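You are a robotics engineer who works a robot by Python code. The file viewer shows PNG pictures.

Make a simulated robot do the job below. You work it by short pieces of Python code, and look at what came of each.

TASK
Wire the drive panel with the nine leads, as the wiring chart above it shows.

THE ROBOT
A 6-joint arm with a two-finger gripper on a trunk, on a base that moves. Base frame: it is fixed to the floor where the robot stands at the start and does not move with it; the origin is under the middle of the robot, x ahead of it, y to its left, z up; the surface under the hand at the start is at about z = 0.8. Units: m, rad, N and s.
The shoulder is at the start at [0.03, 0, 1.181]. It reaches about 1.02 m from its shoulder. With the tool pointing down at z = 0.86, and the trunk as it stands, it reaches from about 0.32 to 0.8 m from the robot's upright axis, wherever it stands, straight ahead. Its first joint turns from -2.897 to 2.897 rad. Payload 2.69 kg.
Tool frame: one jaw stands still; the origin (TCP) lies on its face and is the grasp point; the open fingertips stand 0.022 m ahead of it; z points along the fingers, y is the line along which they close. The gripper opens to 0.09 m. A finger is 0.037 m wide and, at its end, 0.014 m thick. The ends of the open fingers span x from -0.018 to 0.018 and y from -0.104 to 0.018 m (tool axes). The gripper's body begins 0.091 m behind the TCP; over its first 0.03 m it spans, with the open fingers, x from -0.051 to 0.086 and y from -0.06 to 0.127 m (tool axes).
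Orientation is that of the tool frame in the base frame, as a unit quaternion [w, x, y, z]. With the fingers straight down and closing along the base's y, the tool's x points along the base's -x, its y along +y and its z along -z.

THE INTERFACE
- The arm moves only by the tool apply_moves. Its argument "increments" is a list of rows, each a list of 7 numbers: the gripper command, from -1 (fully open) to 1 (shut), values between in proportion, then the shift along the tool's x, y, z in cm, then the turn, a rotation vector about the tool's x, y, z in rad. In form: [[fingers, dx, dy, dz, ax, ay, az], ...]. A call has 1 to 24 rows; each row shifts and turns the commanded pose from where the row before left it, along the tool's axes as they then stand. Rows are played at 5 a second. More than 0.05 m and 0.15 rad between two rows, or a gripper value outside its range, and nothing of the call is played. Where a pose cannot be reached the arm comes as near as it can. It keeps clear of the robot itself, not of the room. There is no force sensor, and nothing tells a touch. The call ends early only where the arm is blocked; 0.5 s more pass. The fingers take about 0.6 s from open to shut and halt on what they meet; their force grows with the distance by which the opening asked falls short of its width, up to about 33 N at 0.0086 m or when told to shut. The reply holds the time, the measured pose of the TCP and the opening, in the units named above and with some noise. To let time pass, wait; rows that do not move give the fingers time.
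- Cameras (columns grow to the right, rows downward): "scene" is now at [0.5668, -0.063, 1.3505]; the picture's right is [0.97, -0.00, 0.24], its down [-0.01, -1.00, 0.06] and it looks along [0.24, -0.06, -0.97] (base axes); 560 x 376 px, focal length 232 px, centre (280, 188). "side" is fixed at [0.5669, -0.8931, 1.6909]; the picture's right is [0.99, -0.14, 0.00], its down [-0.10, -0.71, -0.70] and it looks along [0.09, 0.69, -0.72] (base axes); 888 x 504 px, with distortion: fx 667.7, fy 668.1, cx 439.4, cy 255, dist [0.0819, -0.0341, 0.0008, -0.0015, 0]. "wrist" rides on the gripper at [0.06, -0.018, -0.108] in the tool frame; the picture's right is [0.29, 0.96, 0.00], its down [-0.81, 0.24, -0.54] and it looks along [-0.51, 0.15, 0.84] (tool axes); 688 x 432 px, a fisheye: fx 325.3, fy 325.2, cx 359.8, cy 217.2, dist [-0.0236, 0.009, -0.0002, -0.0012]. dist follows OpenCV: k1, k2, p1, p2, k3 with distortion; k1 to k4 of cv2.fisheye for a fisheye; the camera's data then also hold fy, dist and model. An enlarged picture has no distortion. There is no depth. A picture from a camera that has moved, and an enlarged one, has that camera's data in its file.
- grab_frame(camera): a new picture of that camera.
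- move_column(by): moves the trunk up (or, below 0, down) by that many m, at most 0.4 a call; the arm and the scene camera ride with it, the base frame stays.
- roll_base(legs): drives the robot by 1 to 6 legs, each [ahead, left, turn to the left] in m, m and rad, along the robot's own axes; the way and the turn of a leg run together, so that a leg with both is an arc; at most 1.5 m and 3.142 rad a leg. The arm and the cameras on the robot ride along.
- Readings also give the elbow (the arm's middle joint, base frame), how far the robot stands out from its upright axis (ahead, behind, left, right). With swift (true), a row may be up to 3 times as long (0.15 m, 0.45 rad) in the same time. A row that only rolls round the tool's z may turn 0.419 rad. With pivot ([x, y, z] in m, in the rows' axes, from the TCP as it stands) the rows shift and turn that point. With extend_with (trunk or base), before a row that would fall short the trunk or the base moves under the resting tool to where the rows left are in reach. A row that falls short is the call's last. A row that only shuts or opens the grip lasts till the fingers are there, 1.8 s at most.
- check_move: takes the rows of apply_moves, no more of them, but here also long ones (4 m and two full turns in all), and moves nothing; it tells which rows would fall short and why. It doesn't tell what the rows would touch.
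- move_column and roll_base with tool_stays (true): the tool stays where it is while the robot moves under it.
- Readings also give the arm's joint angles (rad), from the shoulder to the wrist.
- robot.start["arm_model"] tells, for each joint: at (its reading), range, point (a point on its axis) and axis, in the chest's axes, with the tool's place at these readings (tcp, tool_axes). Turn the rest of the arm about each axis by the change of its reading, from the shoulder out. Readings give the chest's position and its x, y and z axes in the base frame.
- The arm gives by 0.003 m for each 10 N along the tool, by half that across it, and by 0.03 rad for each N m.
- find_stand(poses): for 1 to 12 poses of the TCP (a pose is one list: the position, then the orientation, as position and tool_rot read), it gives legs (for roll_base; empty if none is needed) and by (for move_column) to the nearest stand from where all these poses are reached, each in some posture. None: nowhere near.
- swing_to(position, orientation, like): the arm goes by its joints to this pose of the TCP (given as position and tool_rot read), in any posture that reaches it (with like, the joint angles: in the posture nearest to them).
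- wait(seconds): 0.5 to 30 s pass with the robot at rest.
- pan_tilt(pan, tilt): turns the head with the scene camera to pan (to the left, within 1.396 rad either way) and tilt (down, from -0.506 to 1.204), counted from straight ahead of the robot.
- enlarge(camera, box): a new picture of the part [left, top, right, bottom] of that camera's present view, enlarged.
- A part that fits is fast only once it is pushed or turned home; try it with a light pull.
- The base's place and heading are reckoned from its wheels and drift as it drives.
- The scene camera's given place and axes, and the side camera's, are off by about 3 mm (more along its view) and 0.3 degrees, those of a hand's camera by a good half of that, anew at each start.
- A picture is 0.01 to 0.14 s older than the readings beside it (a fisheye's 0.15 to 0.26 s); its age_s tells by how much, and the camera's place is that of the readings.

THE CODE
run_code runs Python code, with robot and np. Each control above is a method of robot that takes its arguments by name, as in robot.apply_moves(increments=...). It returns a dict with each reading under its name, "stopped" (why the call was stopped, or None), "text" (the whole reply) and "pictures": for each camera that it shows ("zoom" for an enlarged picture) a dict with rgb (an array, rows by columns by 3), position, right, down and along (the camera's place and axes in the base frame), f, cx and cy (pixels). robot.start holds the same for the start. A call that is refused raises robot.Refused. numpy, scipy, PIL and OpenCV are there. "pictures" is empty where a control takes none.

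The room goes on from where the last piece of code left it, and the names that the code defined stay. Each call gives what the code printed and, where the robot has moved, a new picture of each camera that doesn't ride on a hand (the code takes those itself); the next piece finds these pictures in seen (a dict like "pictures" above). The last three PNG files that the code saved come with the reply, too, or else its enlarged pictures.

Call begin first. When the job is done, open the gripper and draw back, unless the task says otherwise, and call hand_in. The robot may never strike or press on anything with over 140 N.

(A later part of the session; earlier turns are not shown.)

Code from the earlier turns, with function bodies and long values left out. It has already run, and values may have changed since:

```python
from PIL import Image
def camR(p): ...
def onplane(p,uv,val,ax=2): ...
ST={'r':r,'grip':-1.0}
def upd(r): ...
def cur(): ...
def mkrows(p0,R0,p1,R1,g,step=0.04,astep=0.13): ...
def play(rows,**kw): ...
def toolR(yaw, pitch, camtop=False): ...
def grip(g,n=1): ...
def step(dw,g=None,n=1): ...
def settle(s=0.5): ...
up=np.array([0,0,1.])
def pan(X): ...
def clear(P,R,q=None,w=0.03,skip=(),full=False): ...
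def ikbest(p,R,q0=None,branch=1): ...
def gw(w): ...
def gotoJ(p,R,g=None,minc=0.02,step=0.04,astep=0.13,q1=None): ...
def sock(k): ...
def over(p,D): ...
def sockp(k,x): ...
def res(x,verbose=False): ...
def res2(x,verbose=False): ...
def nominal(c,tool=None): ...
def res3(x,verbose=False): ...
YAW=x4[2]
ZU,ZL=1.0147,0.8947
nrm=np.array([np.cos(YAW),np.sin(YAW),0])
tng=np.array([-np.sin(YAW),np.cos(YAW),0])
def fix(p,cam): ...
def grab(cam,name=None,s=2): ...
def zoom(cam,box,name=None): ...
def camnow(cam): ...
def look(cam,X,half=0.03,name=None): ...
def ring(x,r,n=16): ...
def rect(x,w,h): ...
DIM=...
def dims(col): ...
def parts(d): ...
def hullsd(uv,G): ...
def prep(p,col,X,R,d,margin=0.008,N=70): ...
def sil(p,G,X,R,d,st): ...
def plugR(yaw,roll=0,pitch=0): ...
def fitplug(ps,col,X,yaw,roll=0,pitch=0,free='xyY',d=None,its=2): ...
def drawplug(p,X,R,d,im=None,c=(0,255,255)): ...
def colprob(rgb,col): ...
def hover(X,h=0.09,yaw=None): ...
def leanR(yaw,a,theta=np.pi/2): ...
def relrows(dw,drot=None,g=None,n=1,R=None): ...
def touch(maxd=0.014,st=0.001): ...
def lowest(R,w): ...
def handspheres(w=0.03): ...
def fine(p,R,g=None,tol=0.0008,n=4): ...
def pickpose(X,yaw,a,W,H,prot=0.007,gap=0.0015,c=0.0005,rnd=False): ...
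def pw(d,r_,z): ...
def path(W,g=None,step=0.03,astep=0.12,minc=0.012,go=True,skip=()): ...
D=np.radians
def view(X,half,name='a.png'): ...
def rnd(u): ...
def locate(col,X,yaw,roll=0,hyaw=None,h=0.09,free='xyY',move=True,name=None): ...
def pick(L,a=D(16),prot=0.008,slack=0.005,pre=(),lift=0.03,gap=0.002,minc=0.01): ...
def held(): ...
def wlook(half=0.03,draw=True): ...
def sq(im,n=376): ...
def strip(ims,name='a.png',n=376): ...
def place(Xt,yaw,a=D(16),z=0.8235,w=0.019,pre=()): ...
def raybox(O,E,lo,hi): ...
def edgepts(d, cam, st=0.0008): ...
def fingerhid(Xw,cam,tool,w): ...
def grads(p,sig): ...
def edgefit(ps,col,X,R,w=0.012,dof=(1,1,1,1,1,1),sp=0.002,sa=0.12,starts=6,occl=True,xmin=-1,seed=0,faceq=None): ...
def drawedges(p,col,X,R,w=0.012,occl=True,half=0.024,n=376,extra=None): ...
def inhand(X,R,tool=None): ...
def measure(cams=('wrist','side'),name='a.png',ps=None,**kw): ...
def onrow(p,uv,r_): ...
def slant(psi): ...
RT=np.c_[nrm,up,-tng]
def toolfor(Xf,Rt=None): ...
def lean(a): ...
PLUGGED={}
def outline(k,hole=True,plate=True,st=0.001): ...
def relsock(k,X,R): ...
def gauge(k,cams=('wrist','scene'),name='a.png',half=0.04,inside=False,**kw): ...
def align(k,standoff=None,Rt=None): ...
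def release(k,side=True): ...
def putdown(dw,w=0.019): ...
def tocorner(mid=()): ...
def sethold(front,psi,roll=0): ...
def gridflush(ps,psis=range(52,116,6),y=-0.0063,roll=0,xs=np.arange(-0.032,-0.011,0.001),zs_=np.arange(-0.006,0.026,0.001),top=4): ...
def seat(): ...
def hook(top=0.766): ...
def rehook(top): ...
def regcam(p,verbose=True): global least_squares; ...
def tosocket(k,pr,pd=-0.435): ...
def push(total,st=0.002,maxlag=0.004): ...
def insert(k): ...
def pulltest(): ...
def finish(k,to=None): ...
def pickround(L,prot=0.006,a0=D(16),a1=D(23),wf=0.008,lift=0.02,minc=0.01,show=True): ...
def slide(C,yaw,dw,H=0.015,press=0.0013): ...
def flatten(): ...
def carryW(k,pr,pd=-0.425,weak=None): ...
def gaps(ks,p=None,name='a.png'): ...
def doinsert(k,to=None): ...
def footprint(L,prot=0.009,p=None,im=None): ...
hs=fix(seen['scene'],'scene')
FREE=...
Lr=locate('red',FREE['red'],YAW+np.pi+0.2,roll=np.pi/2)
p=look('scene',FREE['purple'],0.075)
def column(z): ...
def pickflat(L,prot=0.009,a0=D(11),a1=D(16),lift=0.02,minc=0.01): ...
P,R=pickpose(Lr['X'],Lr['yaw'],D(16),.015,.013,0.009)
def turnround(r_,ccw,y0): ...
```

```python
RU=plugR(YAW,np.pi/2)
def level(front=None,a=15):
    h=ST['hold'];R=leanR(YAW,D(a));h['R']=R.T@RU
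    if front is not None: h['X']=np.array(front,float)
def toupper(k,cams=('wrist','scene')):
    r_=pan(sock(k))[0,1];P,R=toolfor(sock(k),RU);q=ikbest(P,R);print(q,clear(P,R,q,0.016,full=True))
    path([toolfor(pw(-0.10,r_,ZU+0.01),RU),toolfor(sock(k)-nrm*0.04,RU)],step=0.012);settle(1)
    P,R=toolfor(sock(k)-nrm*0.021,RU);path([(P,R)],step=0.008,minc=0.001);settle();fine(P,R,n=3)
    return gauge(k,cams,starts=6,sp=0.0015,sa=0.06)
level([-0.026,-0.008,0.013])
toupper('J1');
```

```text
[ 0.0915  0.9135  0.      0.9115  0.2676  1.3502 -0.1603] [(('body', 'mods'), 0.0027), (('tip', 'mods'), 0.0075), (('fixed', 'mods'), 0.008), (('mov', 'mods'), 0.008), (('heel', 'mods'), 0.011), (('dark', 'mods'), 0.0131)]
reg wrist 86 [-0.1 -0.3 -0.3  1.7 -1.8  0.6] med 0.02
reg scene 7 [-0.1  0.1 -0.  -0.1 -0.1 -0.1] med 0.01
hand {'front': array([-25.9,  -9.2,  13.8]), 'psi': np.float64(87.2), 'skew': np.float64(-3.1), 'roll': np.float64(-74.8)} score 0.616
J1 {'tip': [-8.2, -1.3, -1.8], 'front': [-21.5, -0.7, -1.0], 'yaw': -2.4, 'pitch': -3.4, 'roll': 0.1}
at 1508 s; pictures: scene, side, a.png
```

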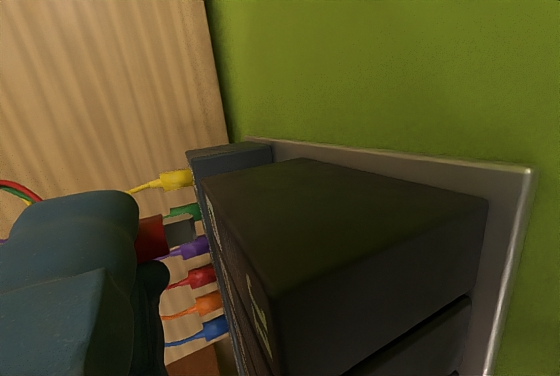

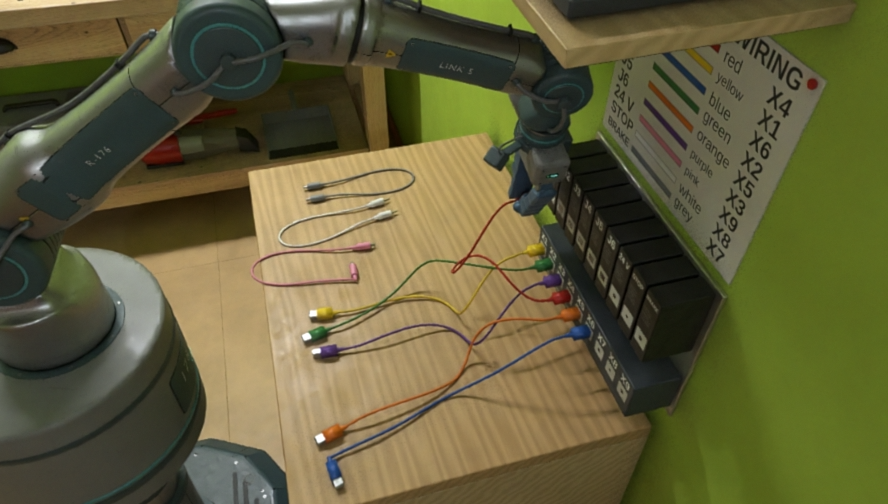

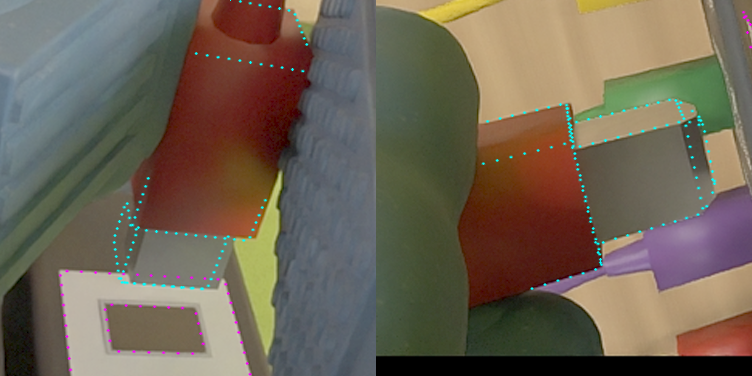

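```python
def gaugefar(k,name='a.png',**kw):
    X,R=held();col=ST['hold']['col'];w=ST['r']['opening'];C=X*0.6+sock(k)*0.4
    ps=[regcam(look(c,C,0.055)) for c in('wrist','scene')]
    X,R,s=edgefit(ps,col,X,R,w,**kw);P,Q=cur();ST['hold'].update(X=Q.T@(X-P),R=Q.T@R);ST['ps']=ps;ST['meas']=(X,R)
    M=camR(ps[0]);ST['inw']=(M@(X-ps[0]['position']),M@R)
    print('hand',inhand(X,R),'score',round(s,3));print(k,relsock(k,X,R))
    ims=[drawedges(p,col,X,R,w) for p in ps]
    if name: strip(ims,name)
    return ims
def gaugenear(k,name='a.png',refit=None):
    X,R=held();col=ST['hold']['col'];w=ST['r']['opening']
    p=regcam(look('wrist',(X+sock(k))/2-tng*0.01,0.05));M=camR(p);X=p['position']+M.T@ST['inw'][0];R=M.T@ST['inw'][1]
    if refit: X,R,s=edgefit([p],col,X,R,w,dof=refit,starts=4,sp=0.002,faceq=-0.0003)
    P,Q=cur();ST['hold'].update(X=Q.T@(X-P),R=Q.T@R);ST['meas']=(X,R);print(k,relsock(k,X,R))
    ims=[drawedges(p,col,X,R,w,extra=outline(k,True,True,0.002)[0])]
    if name: strip(ims,name)
    return ims
step(-nrm*0.035,n=3);settle();level([-0.026,-0.008,0.013])
gaugefar('J1',starts=12,sp=0.0015,sa=0.06);
```

```text
reg wrist 175 [ 0.6  0.2 -0.9 -1.6 -2.4  0.8] med 0.11
reg scene 99 [-0.2 -0.6 -0.1  0.8 -0.   0.6] med 0.07
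hand {'front': array([-25.6,  -8.2,  12.9]), 'psi': np.float64(89.8), 'skew': np.float64(-0.7), 'roll': np.float64(-75.6)} score 0.672
J1 {'tip': [-43.1, -0.6, -2.0], 'front': [-56.5, -0.4, -1.9], 'yaw': -0.8, 'pitch': -0.4, 'roll': -0.6}
at 1510 s; pictures: scene, side, a.png
```

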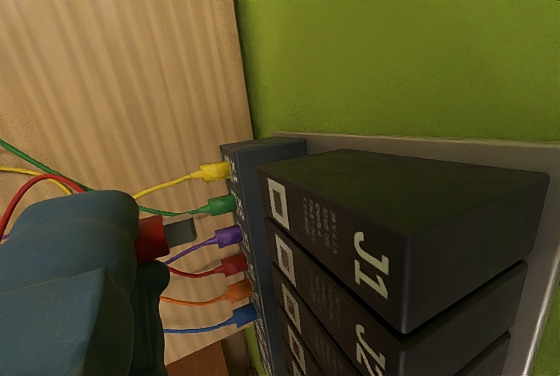

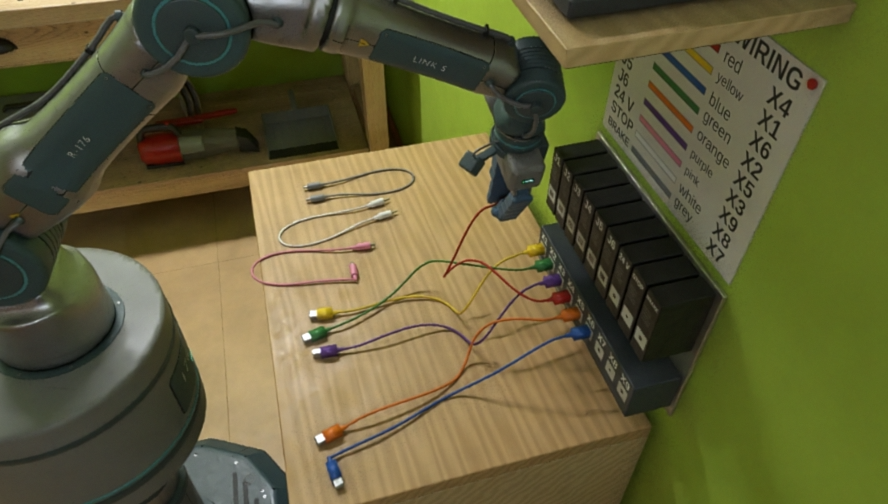

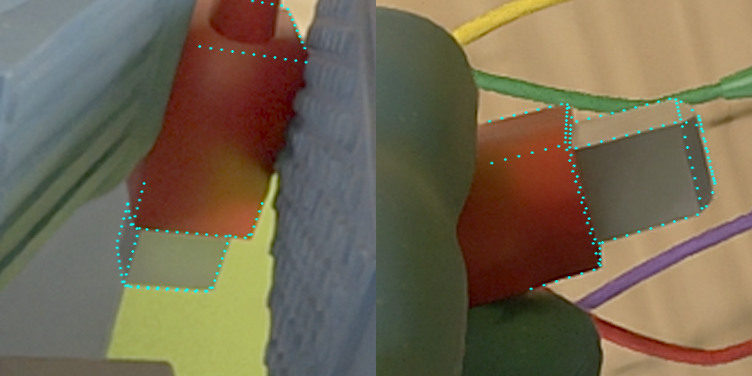

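```python
def insertU(k,extra=0.0045):
    l=dims(ST['hold']['col'])['l']
    align(k,0.006);ims=gaugenear(k,None)
    t=relsock(k,*ST['meas'])['tip']
    if max(abs(t[1]),abs(t[2]))>1.5: align(k,0.005);ims=gaugenear(k,None)
    align(k,0.002);push(0.002+l*0.6,maxlag=0.0042)
    if ST['got']>l*0.6-0.0035: push(l*0.4+extra,maxlag=0.0062)
    ims+=gaugenear(k,None,refit=(1,0,0,0,0,0));strip(ims);return ims
insertU('J1');
```

```text
reg wrist 118 [ 0.1  0.1 -0.3  1.1 -1.5 -1. ] med 0.07
J1 {'tip': [-6.2, 1.0, -0.1], 'front': [-19.6, 0.9, -0.1], 'yaw': 0.4, 'pitch': -0.1, 'roll': 0.0}
-0.3>-1.2 1.3>0.8 3.0>2.5 4.7>4.0 6.4>4.7 8.0>7.3 | lat 0.2 z 1.5 open 0.0134
10.0>6.6 12.0>9.2 14.0>11.5 15.9>13.4 17.9>13.3 | lat -0.6 z 0.5 open 0.0134
reg wrist 117 [-0.   0.2 -0.5  1.  -0.1 -0.7] med 0.07
J1 {'tip': [12.2, -0.4, 1.2], 'front': [-1.2, -0.3, 1.4], 'yaw': -0.1, 'pitch': -0.6, 'roll': -0.0}
at 1524 s; pictures: scene, side, a.png
```

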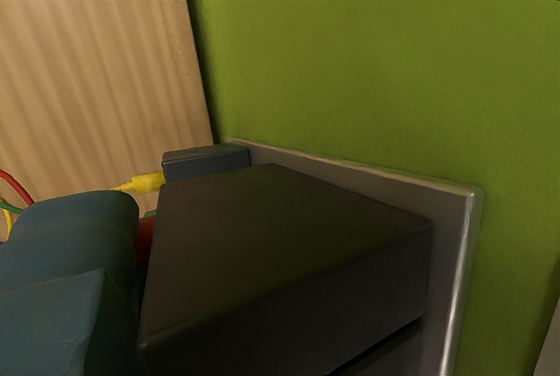

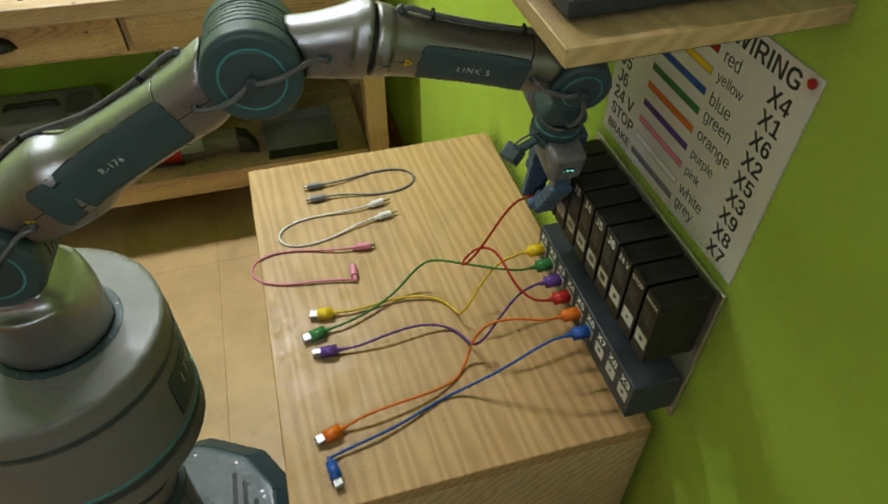

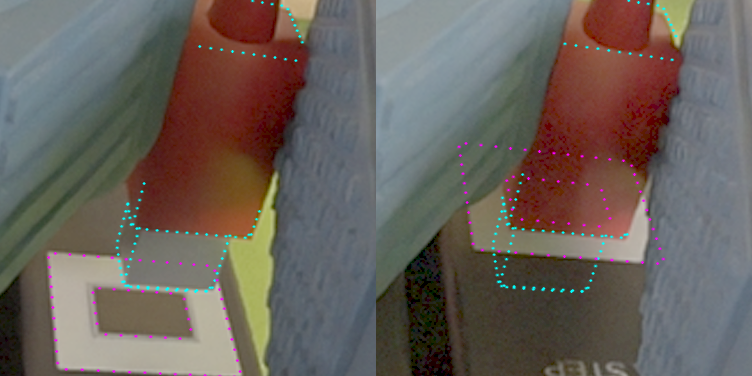

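```python
def finishU(k,to=None):
    if pulltest()>0.0012: print('LOOSE?');return False
    PLUGGED[k]=(sock(k),RT);w=dims(ST['hold']['col']).get('H',dims(ST['hold']['col'])['W']);P,Q=cur()
    grip(gw(w+0.005),2);ST['hold']=None
    step(-nrm*0.002+tng*0.0005);step(-Q[:,2]*0.006+up*0.008-nrm*0.002);step(up*0.025-nrm*0.012,n=3);step(up*0.02-nrm*0.05,n=3);settle()
    upd(robot.pan_tilt(pan=0,tilt=0))
    path([(pw(-0.2,0.0,1.09),toolR(YAW,np.pi/2)),(pw(-0.3,-0.02,1.02) if to is None else to,toolR(YAW,np.pi/2))],0.5);settle();return True
finishU('J1');gaps(['J1']);
```

```text
16.2>13.3 14.5>13.3 12.8>13.2 11.1>13.1 | lat -0.8 z 0.0 open 0.0134
13.7>13.2 16.3>13.3 | lat -0.8 z 0.3 open 0.0134
13.6>13.2 | lat -0.8 z 0.1 open 0.0134
give 0.2
depth of shoulder (mm) {'J1': 0.0}
at 1540 s; pictures: scene, side, a.png
```

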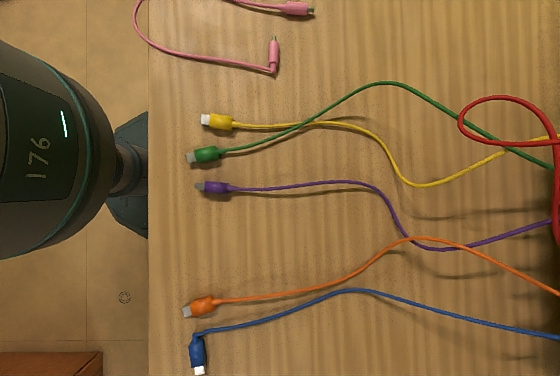

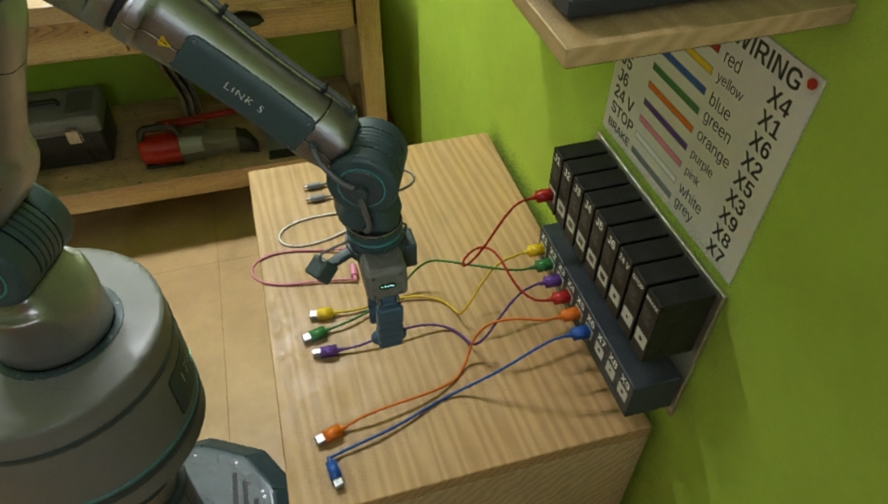

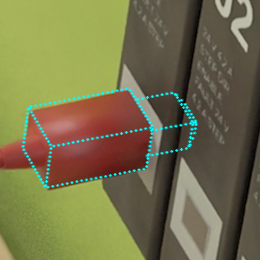

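```python
column(0.98)
Ly=locate('yellow',FREE['yellow'],YAW+np.pi,roll=np.pi/2)
p=look('scene',Ly['X']+0.02*nrm-0.02*tng,0.06)
strip([footprint(Ly),footprint(Ly,p=p,im=p['rgb'].copy())])
for a in (11,16):
    P,R=pickpose(Ly['X'],Ly['yaw'],D(a),.015,.013,0.009);print(ikbest(P,R))
```

```text
yellow {'x': 0.46, 'y': -0.1514, 'z': 0.8065, 'Y': 3.1486, 'r': 1.5708, 'p': 0.0, 'rms': 0.1573} [-0.3854  0.179   0.8065]
[-0.1529  0.3216  0.      2.2783 -0.3199  0.6204 -2.5935]
[-0.2032  0.3439  0.      2.2626 -0.4298  0.6743 -2.4553]
at 1545 s; pictures: scene, side, a.png
```

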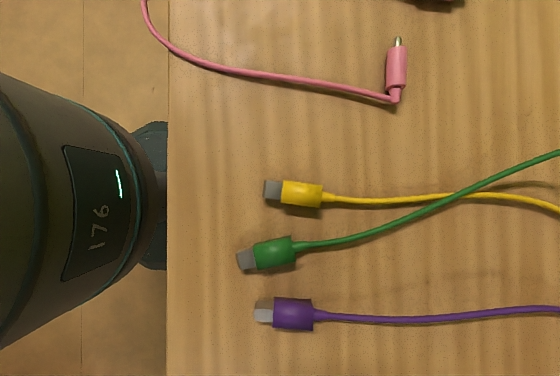

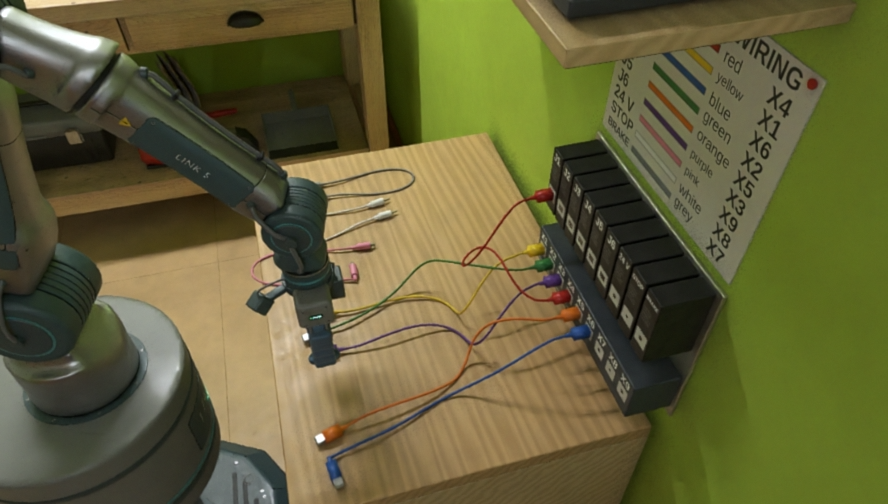

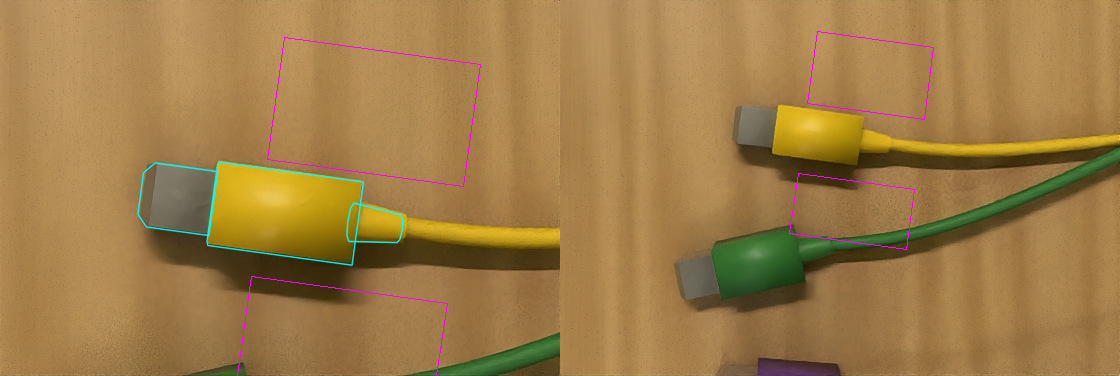

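```python
import inspect, types
fns=[k for k,v in globals().items() if isinstance(v,types.FunctionType)]
print(fns)
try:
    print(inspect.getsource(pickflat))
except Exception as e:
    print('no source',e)
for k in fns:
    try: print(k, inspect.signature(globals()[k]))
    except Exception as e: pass
```

```text
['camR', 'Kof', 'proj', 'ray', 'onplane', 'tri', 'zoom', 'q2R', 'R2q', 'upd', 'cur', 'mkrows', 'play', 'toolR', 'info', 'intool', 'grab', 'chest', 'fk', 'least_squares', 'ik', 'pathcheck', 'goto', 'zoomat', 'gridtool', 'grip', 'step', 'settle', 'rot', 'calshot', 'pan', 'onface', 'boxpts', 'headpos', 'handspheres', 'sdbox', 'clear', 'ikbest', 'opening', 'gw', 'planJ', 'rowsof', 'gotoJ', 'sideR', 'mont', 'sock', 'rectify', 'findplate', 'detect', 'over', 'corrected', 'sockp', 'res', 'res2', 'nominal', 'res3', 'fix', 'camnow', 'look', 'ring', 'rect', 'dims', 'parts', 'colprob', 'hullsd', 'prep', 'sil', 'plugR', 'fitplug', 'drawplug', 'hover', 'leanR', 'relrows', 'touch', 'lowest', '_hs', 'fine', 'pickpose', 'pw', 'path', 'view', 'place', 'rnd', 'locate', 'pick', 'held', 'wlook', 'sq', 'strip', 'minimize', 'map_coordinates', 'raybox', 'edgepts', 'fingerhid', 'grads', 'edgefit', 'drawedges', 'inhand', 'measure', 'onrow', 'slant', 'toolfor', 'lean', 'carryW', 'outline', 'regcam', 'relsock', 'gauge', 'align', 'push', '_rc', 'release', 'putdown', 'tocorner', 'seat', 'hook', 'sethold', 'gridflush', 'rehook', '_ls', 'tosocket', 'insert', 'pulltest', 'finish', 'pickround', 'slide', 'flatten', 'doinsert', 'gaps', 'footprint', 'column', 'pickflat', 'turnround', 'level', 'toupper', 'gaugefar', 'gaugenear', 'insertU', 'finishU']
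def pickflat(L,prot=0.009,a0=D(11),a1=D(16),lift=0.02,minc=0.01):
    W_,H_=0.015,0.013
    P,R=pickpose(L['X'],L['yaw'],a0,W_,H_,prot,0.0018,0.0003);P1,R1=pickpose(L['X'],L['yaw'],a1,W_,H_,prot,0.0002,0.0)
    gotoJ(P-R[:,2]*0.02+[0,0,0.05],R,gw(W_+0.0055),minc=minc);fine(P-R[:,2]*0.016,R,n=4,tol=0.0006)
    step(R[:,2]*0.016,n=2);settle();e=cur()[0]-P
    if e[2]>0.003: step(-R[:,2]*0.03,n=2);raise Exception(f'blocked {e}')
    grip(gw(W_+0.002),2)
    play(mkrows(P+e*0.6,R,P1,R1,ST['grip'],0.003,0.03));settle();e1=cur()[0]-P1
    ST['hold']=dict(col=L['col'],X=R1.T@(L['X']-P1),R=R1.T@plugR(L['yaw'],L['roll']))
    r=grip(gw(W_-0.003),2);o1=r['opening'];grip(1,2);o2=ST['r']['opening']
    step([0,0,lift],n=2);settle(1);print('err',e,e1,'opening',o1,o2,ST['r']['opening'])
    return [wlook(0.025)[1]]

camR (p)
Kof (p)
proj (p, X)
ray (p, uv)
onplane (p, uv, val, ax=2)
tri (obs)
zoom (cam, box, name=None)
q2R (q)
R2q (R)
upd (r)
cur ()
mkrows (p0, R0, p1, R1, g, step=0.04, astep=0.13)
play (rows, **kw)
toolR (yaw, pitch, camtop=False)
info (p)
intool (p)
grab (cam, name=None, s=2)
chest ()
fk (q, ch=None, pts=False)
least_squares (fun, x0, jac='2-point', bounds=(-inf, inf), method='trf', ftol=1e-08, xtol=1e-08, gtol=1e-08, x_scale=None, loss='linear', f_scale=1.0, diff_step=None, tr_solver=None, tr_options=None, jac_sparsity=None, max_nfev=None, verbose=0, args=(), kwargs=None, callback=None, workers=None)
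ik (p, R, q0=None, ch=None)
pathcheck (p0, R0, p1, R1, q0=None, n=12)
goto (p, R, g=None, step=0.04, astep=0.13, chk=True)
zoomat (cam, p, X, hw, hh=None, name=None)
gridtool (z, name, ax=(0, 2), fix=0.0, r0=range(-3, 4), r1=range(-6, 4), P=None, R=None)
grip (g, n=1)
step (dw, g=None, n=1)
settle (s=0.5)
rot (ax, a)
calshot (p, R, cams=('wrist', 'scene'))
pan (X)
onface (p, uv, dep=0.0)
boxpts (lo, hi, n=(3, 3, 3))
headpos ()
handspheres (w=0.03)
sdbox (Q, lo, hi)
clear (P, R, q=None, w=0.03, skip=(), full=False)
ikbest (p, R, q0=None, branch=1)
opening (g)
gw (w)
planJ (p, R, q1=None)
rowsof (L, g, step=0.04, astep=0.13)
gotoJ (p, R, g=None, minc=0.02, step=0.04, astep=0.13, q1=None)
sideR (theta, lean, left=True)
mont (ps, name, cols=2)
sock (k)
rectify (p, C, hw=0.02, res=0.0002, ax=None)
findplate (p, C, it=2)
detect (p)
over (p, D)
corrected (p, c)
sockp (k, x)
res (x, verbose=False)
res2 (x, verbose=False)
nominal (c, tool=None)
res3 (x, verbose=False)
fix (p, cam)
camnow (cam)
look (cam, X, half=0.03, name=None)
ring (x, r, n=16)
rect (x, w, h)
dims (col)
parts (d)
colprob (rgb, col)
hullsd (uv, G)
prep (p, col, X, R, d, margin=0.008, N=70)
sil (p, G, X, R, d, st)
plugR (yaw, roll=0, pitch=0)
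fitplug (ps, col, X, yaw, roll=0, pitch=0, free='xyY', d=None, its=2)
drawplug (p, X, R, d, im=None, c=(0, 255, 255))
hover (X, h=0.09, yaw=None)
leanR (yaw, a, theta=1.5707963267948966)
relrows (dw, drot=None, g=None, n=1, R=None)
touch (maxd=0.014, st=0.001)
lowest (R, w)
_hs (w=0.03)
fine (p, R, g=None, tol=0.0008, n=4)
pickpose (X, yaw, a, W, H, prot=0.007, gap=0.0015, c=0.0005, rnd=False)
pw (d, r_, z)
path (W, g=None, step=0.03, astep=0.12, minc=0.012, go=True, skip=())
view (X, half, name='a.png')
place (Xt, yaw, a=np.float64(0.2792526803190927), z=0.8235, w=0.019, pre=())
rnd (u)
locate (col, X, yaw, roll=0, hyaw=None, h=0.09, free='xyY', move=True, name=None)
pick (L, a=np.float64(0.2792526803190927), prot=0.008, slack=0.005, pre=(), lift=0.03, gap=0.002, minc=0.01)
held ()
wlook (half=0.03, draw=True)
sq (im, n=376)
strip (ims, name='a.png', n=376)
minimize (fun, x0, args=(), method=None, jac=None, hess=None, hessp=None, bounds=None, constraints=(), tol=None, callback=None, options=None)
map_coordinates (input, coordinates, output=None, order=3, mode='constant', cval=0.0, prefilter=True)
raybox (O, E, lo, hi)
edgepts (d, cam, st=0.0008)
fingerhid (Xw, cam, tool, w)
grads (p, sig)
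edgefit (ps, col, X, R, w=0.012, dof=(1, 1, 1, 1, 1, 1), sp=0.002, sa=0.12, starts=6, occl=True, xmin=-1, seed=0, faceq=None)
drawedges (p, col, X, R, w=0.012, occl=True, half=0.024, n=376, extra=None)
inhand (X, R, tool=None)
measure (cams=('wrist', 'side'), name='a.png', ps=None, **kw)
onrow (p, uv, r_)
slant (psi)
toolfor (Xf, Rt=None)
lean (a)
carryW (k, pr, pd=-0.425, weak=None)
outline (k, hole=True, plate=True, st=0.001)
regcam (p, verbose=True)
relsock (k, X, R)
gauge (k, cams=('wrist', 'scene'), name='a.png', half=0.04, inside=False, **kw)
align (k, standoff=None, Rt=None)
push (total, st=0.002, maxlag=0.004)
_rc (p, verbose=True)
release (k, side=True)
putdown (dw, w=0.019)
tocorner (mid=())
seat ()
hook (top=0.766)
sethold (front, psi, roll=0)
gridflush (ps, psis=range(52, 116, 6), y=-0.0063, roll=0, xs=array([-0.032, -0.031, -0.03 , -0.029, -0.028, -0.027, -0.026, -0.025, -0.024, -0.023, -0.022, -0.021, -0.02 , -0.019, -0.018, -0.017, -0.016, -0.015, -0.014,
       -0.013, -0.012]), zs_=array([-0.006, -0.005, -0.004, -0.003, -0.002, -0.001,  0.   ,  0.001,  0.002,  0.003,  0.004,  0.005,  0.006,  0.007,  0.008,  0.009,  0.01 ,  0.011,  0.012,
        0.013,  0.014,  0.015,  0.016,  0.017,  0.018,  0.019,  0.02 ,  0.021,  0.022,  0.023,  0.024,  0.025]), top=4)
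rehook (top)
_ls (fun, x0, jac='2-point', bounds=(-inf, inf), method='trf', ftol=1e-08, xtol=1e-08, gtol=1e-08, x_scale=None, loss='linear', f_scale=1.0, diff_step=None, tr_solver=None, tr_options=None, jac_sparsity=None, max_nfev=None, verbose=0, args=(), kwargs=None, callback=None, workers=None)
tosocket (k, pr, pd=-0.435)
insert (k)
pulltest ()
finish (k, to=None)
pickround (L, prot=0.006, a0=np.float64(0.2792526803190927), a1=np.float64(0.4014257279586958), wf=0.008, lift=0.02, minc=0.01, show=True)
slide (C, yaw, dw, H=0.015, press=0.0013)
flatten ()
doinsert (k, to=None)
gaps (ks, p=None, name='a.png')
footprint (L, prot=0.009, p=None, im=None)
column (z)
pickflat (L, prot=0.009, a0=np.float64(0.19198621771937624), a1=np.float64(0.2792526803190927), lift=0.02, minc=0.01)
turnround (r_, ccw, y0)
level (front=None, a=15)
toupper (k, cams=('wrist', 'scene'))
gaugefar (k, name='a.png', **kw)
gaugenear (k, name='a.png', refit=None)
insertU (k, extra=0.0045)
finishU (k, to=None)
at 1545 s; pictures: none, as the robot has not moved
```

```python
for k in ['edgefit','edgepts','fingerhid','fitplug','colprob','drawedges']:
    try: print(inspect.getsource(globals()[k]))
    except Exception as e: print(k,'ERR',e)
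print(DIM)
p=grab('side','a.png',s=1.5)
p=grab('scene','b.png')
Image.fromarray(footprint(Ly)).save('c.png')
```

```text
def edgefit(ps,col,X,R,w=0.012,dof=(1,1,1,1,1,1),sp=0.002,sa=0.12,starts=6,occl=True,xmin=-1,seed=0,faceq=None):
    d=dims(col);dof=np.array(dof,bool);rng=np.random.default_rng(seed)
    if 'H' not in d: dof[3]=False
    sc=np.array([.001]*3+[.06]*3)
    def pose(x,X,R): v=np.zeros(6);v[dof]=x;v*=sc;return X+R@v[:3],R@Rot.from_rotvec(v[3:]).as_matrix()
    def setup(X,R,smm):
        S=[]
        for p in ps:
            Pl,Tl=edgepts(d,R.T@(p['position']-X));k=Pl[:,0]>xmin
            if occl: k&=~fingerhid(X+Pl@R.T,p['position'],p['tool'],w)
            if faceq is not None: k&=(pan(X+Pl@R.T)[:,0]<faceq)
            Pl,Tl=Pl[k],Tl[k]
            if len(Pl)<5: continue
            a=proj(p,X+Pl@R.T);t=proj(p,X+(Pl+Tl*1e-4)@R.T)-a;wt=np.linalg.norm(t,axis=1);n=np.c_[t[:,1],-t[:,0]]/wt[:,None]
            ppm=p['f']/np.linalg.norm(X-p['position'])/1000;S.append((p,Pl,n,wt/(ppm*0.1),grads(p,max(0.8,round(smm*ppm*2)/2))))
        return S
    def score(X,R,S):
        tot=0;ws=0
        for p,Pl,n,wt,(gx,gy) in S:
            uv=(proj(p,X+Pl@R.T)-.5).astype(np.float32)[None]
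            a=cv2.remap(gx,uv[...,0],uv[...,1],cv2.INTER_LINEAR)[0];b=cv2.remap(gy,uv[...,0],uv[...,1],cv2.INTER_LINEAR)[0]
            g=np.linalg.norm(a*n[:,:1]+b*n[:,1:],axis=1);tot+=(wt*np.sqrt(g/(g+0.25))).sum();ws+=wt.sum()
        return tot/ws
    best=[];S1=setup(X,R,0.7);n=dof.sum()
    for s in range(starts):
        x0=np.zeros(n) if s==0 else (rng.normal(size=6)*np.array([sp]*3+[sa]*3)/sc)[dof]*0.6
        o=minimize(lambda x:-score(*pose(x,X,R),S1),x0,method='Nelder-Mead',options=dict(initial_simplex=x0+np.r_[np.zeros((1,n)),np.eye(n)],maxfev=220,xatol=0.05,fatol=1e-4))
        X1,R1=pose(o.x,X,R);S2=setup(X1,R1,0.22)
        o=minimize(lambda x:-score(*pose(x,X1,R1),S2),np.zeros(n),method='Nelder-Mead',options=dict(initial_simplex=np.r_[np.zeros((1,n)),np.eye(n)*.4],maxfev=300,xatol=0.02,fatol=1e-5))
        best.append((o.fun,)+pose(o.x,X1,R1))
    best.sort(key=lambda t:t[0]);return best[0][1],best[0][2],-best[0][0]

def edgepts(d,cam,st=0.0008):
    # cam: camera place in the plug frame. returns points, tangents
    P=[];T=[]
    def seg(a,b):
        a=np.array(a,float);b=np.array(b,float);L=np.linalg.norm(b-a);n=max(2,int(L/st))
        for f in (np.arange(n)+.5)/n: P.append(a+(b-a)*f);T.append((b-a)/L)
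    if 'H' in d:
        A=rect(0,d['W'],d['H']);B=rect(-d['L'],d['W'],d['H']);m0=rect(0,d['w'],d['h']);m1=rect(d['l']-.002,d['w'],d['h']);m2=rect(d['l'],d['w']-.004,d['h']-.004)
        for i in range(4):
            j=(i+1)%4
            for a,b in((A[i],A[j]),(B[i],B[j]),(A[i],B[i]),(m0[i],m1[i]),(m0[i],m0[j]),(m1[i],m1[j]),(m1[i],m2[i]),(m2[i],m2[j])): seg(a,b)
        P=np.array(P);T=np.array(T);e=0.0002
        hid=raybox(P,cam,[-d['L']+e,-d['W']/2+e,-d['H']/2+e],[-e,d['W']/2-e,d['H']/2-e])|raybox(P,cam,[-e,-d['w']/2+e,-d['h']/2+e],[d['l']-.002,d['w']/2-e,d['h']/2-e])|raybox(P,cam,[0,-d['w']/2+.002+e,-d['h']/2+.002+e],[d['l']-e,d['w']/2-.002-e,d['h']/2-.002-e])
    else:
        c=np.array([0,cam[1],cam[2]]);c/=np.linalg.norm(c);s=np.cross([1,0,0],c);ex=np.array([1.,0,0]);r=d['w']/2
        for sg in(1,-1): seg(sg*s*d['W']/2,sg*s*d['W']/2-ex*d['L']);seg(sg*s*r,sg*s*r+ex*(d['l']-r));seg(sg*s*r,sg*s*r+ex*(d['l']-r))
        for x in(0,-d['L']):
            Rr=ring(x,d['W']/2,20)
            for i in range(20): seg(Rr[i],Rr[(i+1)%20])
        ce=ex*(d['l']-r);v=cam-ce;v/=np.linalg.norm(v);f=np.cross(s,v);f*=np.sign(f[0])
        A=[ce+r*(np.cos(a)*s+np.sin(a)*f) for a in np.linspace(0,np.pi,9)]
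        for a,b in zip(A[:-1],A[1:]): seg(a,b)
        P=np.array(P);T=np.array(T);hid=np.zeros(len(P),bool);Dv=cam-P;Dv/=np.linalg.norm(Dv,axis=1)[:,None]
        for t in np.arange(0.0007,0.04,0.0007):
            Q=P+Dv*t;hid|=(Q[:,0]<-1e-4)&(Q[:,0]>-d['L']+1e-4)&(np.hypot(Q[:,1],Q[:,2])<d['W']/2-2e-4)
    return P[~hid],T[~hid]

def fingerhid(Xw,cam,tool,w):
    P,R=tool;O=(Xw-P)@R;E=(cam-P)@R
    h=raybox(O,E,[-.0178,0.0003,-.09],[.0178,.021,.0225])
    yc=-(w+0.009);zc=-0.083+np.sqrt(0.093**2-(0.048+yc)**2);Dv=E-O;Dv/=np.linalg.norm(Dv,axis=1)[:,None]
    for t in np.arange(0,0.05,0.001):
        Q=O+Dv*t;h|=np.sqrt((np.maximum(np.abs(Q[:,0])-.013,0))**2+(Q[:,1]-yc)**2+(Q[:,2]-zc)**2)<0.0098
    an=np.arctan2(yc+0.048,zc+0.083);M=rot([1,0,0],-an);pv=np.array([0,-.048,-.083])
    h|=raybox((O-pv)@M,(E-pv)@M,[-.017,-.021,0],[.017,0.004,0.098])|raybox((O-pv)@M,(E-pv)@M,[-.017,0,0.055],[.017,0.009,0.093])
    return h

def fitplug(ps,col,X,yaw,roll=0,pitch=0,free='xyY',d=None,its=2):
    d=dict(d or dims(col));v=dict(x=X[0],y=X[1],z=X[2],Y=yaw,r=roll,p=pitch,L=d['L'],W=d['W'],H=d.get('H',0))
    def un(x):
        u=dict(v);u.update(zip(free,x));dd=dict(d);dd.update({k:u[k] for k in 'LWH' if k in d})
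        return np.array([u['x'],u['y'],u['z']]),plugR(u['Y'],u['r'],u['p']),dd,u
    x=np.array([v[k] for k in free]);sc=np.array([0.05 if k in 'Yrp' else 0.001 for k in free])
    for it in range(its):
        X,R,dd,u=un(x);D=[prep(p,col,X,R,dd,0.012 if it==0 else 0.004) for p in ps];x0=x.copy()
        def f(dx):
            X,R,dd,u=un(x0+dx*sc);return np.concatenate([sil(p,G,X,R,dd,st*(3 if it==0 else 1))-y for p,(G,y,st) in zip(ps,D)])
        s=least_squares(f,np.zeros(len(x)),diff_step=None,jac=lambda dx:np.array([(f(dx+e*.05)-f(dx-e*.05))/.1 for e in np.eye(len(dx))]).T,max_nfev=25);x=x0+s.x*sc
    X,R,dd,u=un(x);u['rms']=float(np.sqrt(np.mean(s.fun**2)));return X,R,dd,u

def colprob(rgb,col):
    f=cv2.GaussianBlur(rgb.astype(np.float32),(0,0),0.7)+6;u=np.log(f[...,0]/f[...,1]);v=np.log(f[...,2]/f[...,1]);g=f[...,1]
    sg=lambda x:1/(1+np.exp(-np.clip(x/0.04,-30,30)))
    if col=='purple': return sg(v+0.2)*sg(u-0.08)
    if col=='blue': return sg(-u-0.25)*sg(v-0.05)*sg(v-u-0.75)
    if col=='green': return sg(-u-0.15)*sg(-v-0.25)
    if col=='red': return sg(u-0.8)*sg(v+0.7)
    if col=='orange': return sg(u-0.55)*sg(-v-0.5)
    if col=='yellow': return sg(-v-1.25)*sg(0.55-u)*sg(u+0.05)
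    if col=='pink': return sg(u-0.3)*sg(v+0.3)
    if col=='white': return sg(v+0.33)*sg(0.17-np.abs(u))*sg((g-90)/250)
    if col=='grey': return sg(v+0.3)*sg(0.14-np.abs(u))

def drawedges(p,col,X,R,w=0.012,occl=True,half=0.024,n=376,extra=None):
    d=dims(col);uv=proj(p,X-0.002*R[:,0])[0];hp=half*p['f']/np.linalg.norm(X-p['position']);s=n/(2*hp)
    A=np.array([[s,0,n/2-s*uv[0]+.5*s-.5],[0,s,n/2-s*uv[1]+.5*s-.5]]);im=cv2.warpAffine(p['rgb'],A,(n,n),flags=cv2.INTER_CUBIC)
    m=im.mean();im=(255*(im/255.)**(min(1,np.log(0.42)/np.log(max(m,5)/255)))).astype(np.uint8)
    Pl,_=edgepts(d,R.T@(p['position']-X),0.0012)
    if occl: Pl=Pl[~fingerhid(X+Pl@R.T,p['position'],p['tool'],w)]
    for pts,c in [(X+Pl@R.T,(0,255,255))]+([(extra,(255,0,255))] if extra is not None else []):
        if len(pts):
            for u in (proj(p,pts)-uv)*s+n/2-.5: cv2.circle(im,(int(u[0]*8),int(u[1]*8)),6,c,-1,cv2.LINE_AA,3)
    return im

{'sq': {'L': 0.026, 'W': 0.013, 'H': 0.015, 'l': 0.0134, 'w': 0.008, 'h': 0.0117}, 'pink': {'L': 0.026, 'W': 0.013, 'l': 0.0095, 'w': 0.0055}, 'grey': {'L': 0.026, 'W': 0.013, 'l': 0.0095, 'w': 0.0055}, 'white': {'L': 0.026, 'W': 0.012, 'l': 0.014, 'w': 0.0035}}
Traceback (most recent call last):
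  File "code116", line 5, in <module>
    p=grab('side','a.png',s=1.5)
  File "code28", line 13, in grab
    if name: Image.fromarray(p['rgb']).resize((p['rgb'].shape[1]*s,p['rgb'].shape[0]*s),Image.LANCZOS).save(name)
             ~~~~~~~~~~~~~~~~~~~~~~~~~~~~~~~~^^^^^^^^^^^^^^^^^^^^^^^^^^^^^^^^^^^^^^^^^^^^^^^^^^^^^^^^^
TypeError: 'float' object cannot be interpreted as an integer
at 1545 s; pictures: none, as the robot has not moved
```

```python
p=grab('side','a.png',s=2)
p=grab('scene','b.png')
Image.fromarray(footprint(Ly)).resize((1120,752)).save('c.png')
print(ST['r']['joint angles'],pan(cur()[0]))
```

```text
[0.243, 0.108, 0.0, 2.302, 0.002, 0.73, -0.255] [[-0.3876  0.0646  0.8913]]
at 1545 s; pictures: a.png, b.png, c.png
```

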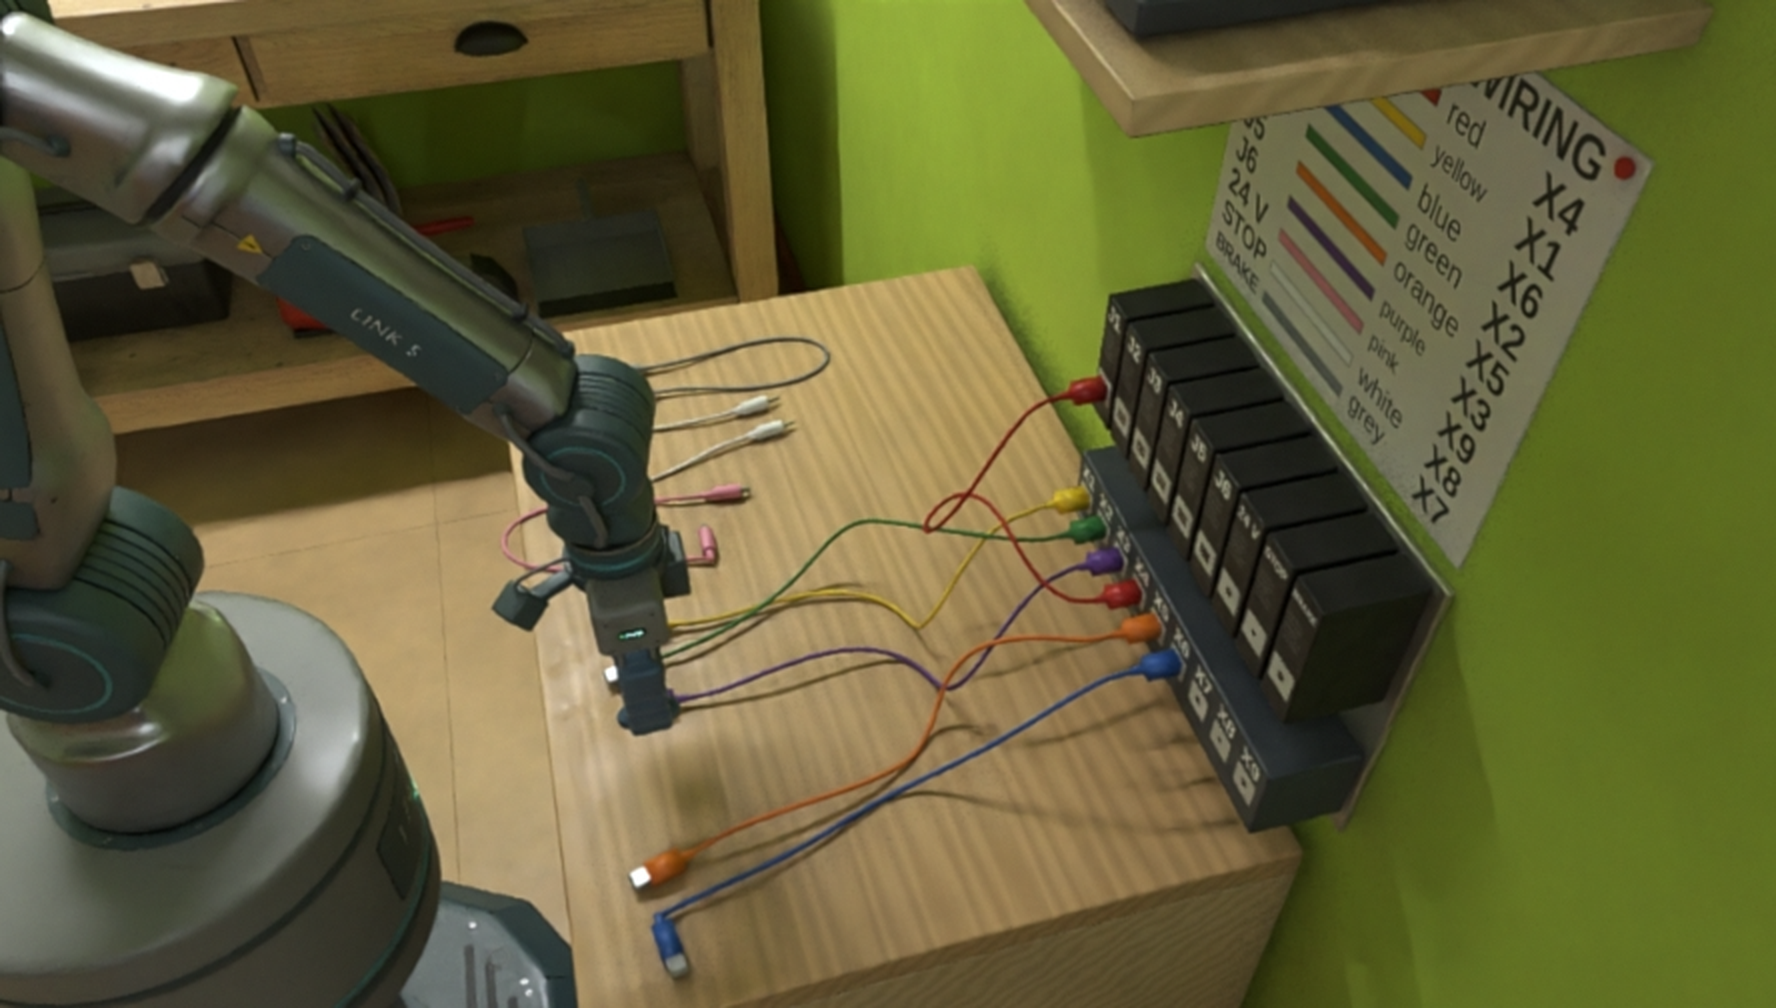

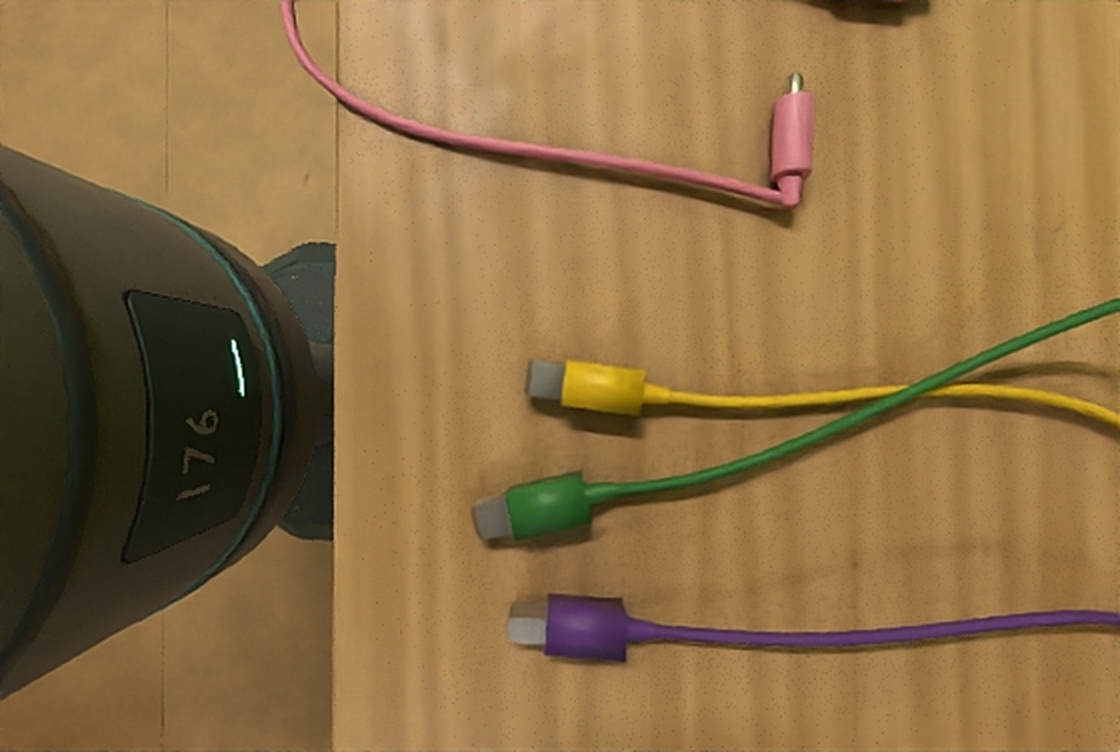

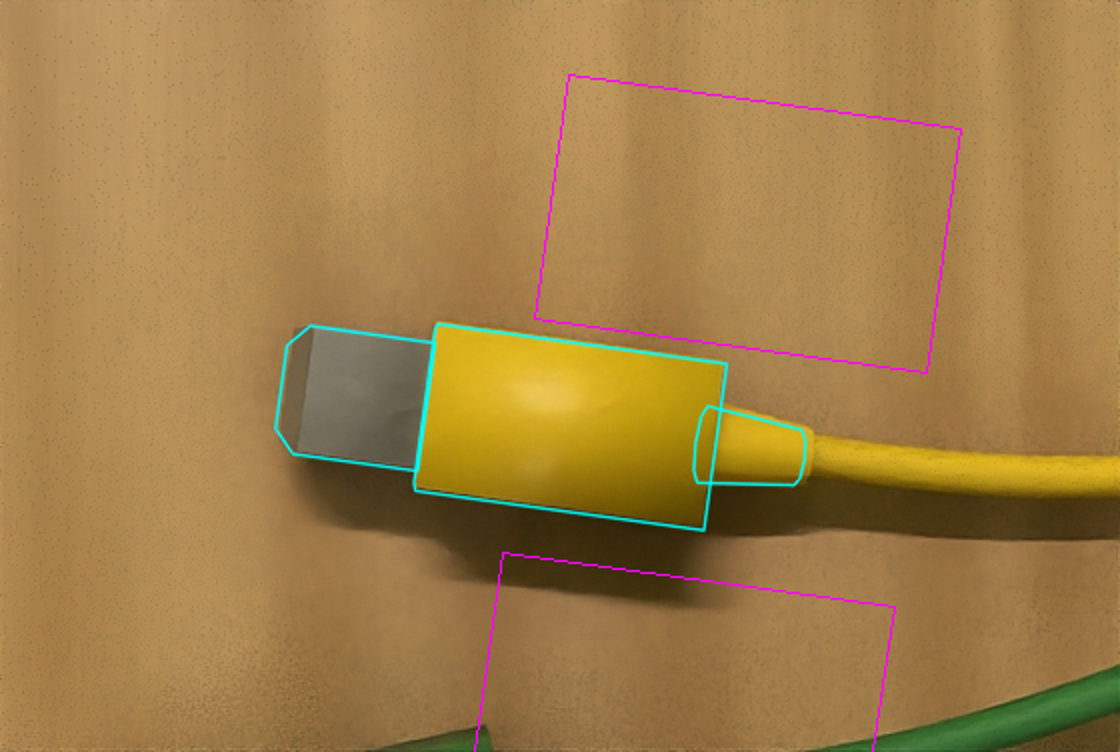

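```python
P,R=pickpose(Ly['X'],Ly['yaw'],D(0),0.015,0.013,0.002,0.002,0.003)
print(ikbest(P,R),clear(P,R,ikbest(P,R),0.03,full=True))
gotoJ(P+[0,0,0.05],R,gw(0.026),minc=0.01);fine(P+[0,0,0.016],R,n=3)
step([0,0,-0.016],n=3);settle();print('err',cur()[0]-P)
step(R[:,1]*0.008,n=3);settle();im1=look('wrist',Ly['X'],0.04)['rgb']
step(-R[:,1]*0.004);step([0,0,0.03],n=2);settle()
im2=look('side',Ly['X'],0.04)['rgb']
strip([im1,im2]);p=grab('scene','b.png')
```

```text
[-0.0357  0.2755  0.      2.3242  0.0009  0.5426 -2.9796] [(('fixed', 'table'), 0.003), (('tip', 'table'), 0.0091), (('heel', 'table'), 0.016), (('mov', 'table'), 0.0244)]
err [-0.0014 -0.0002 -0.0009]
at 1561 s; pictures: scene, side, a.png, b.png
```

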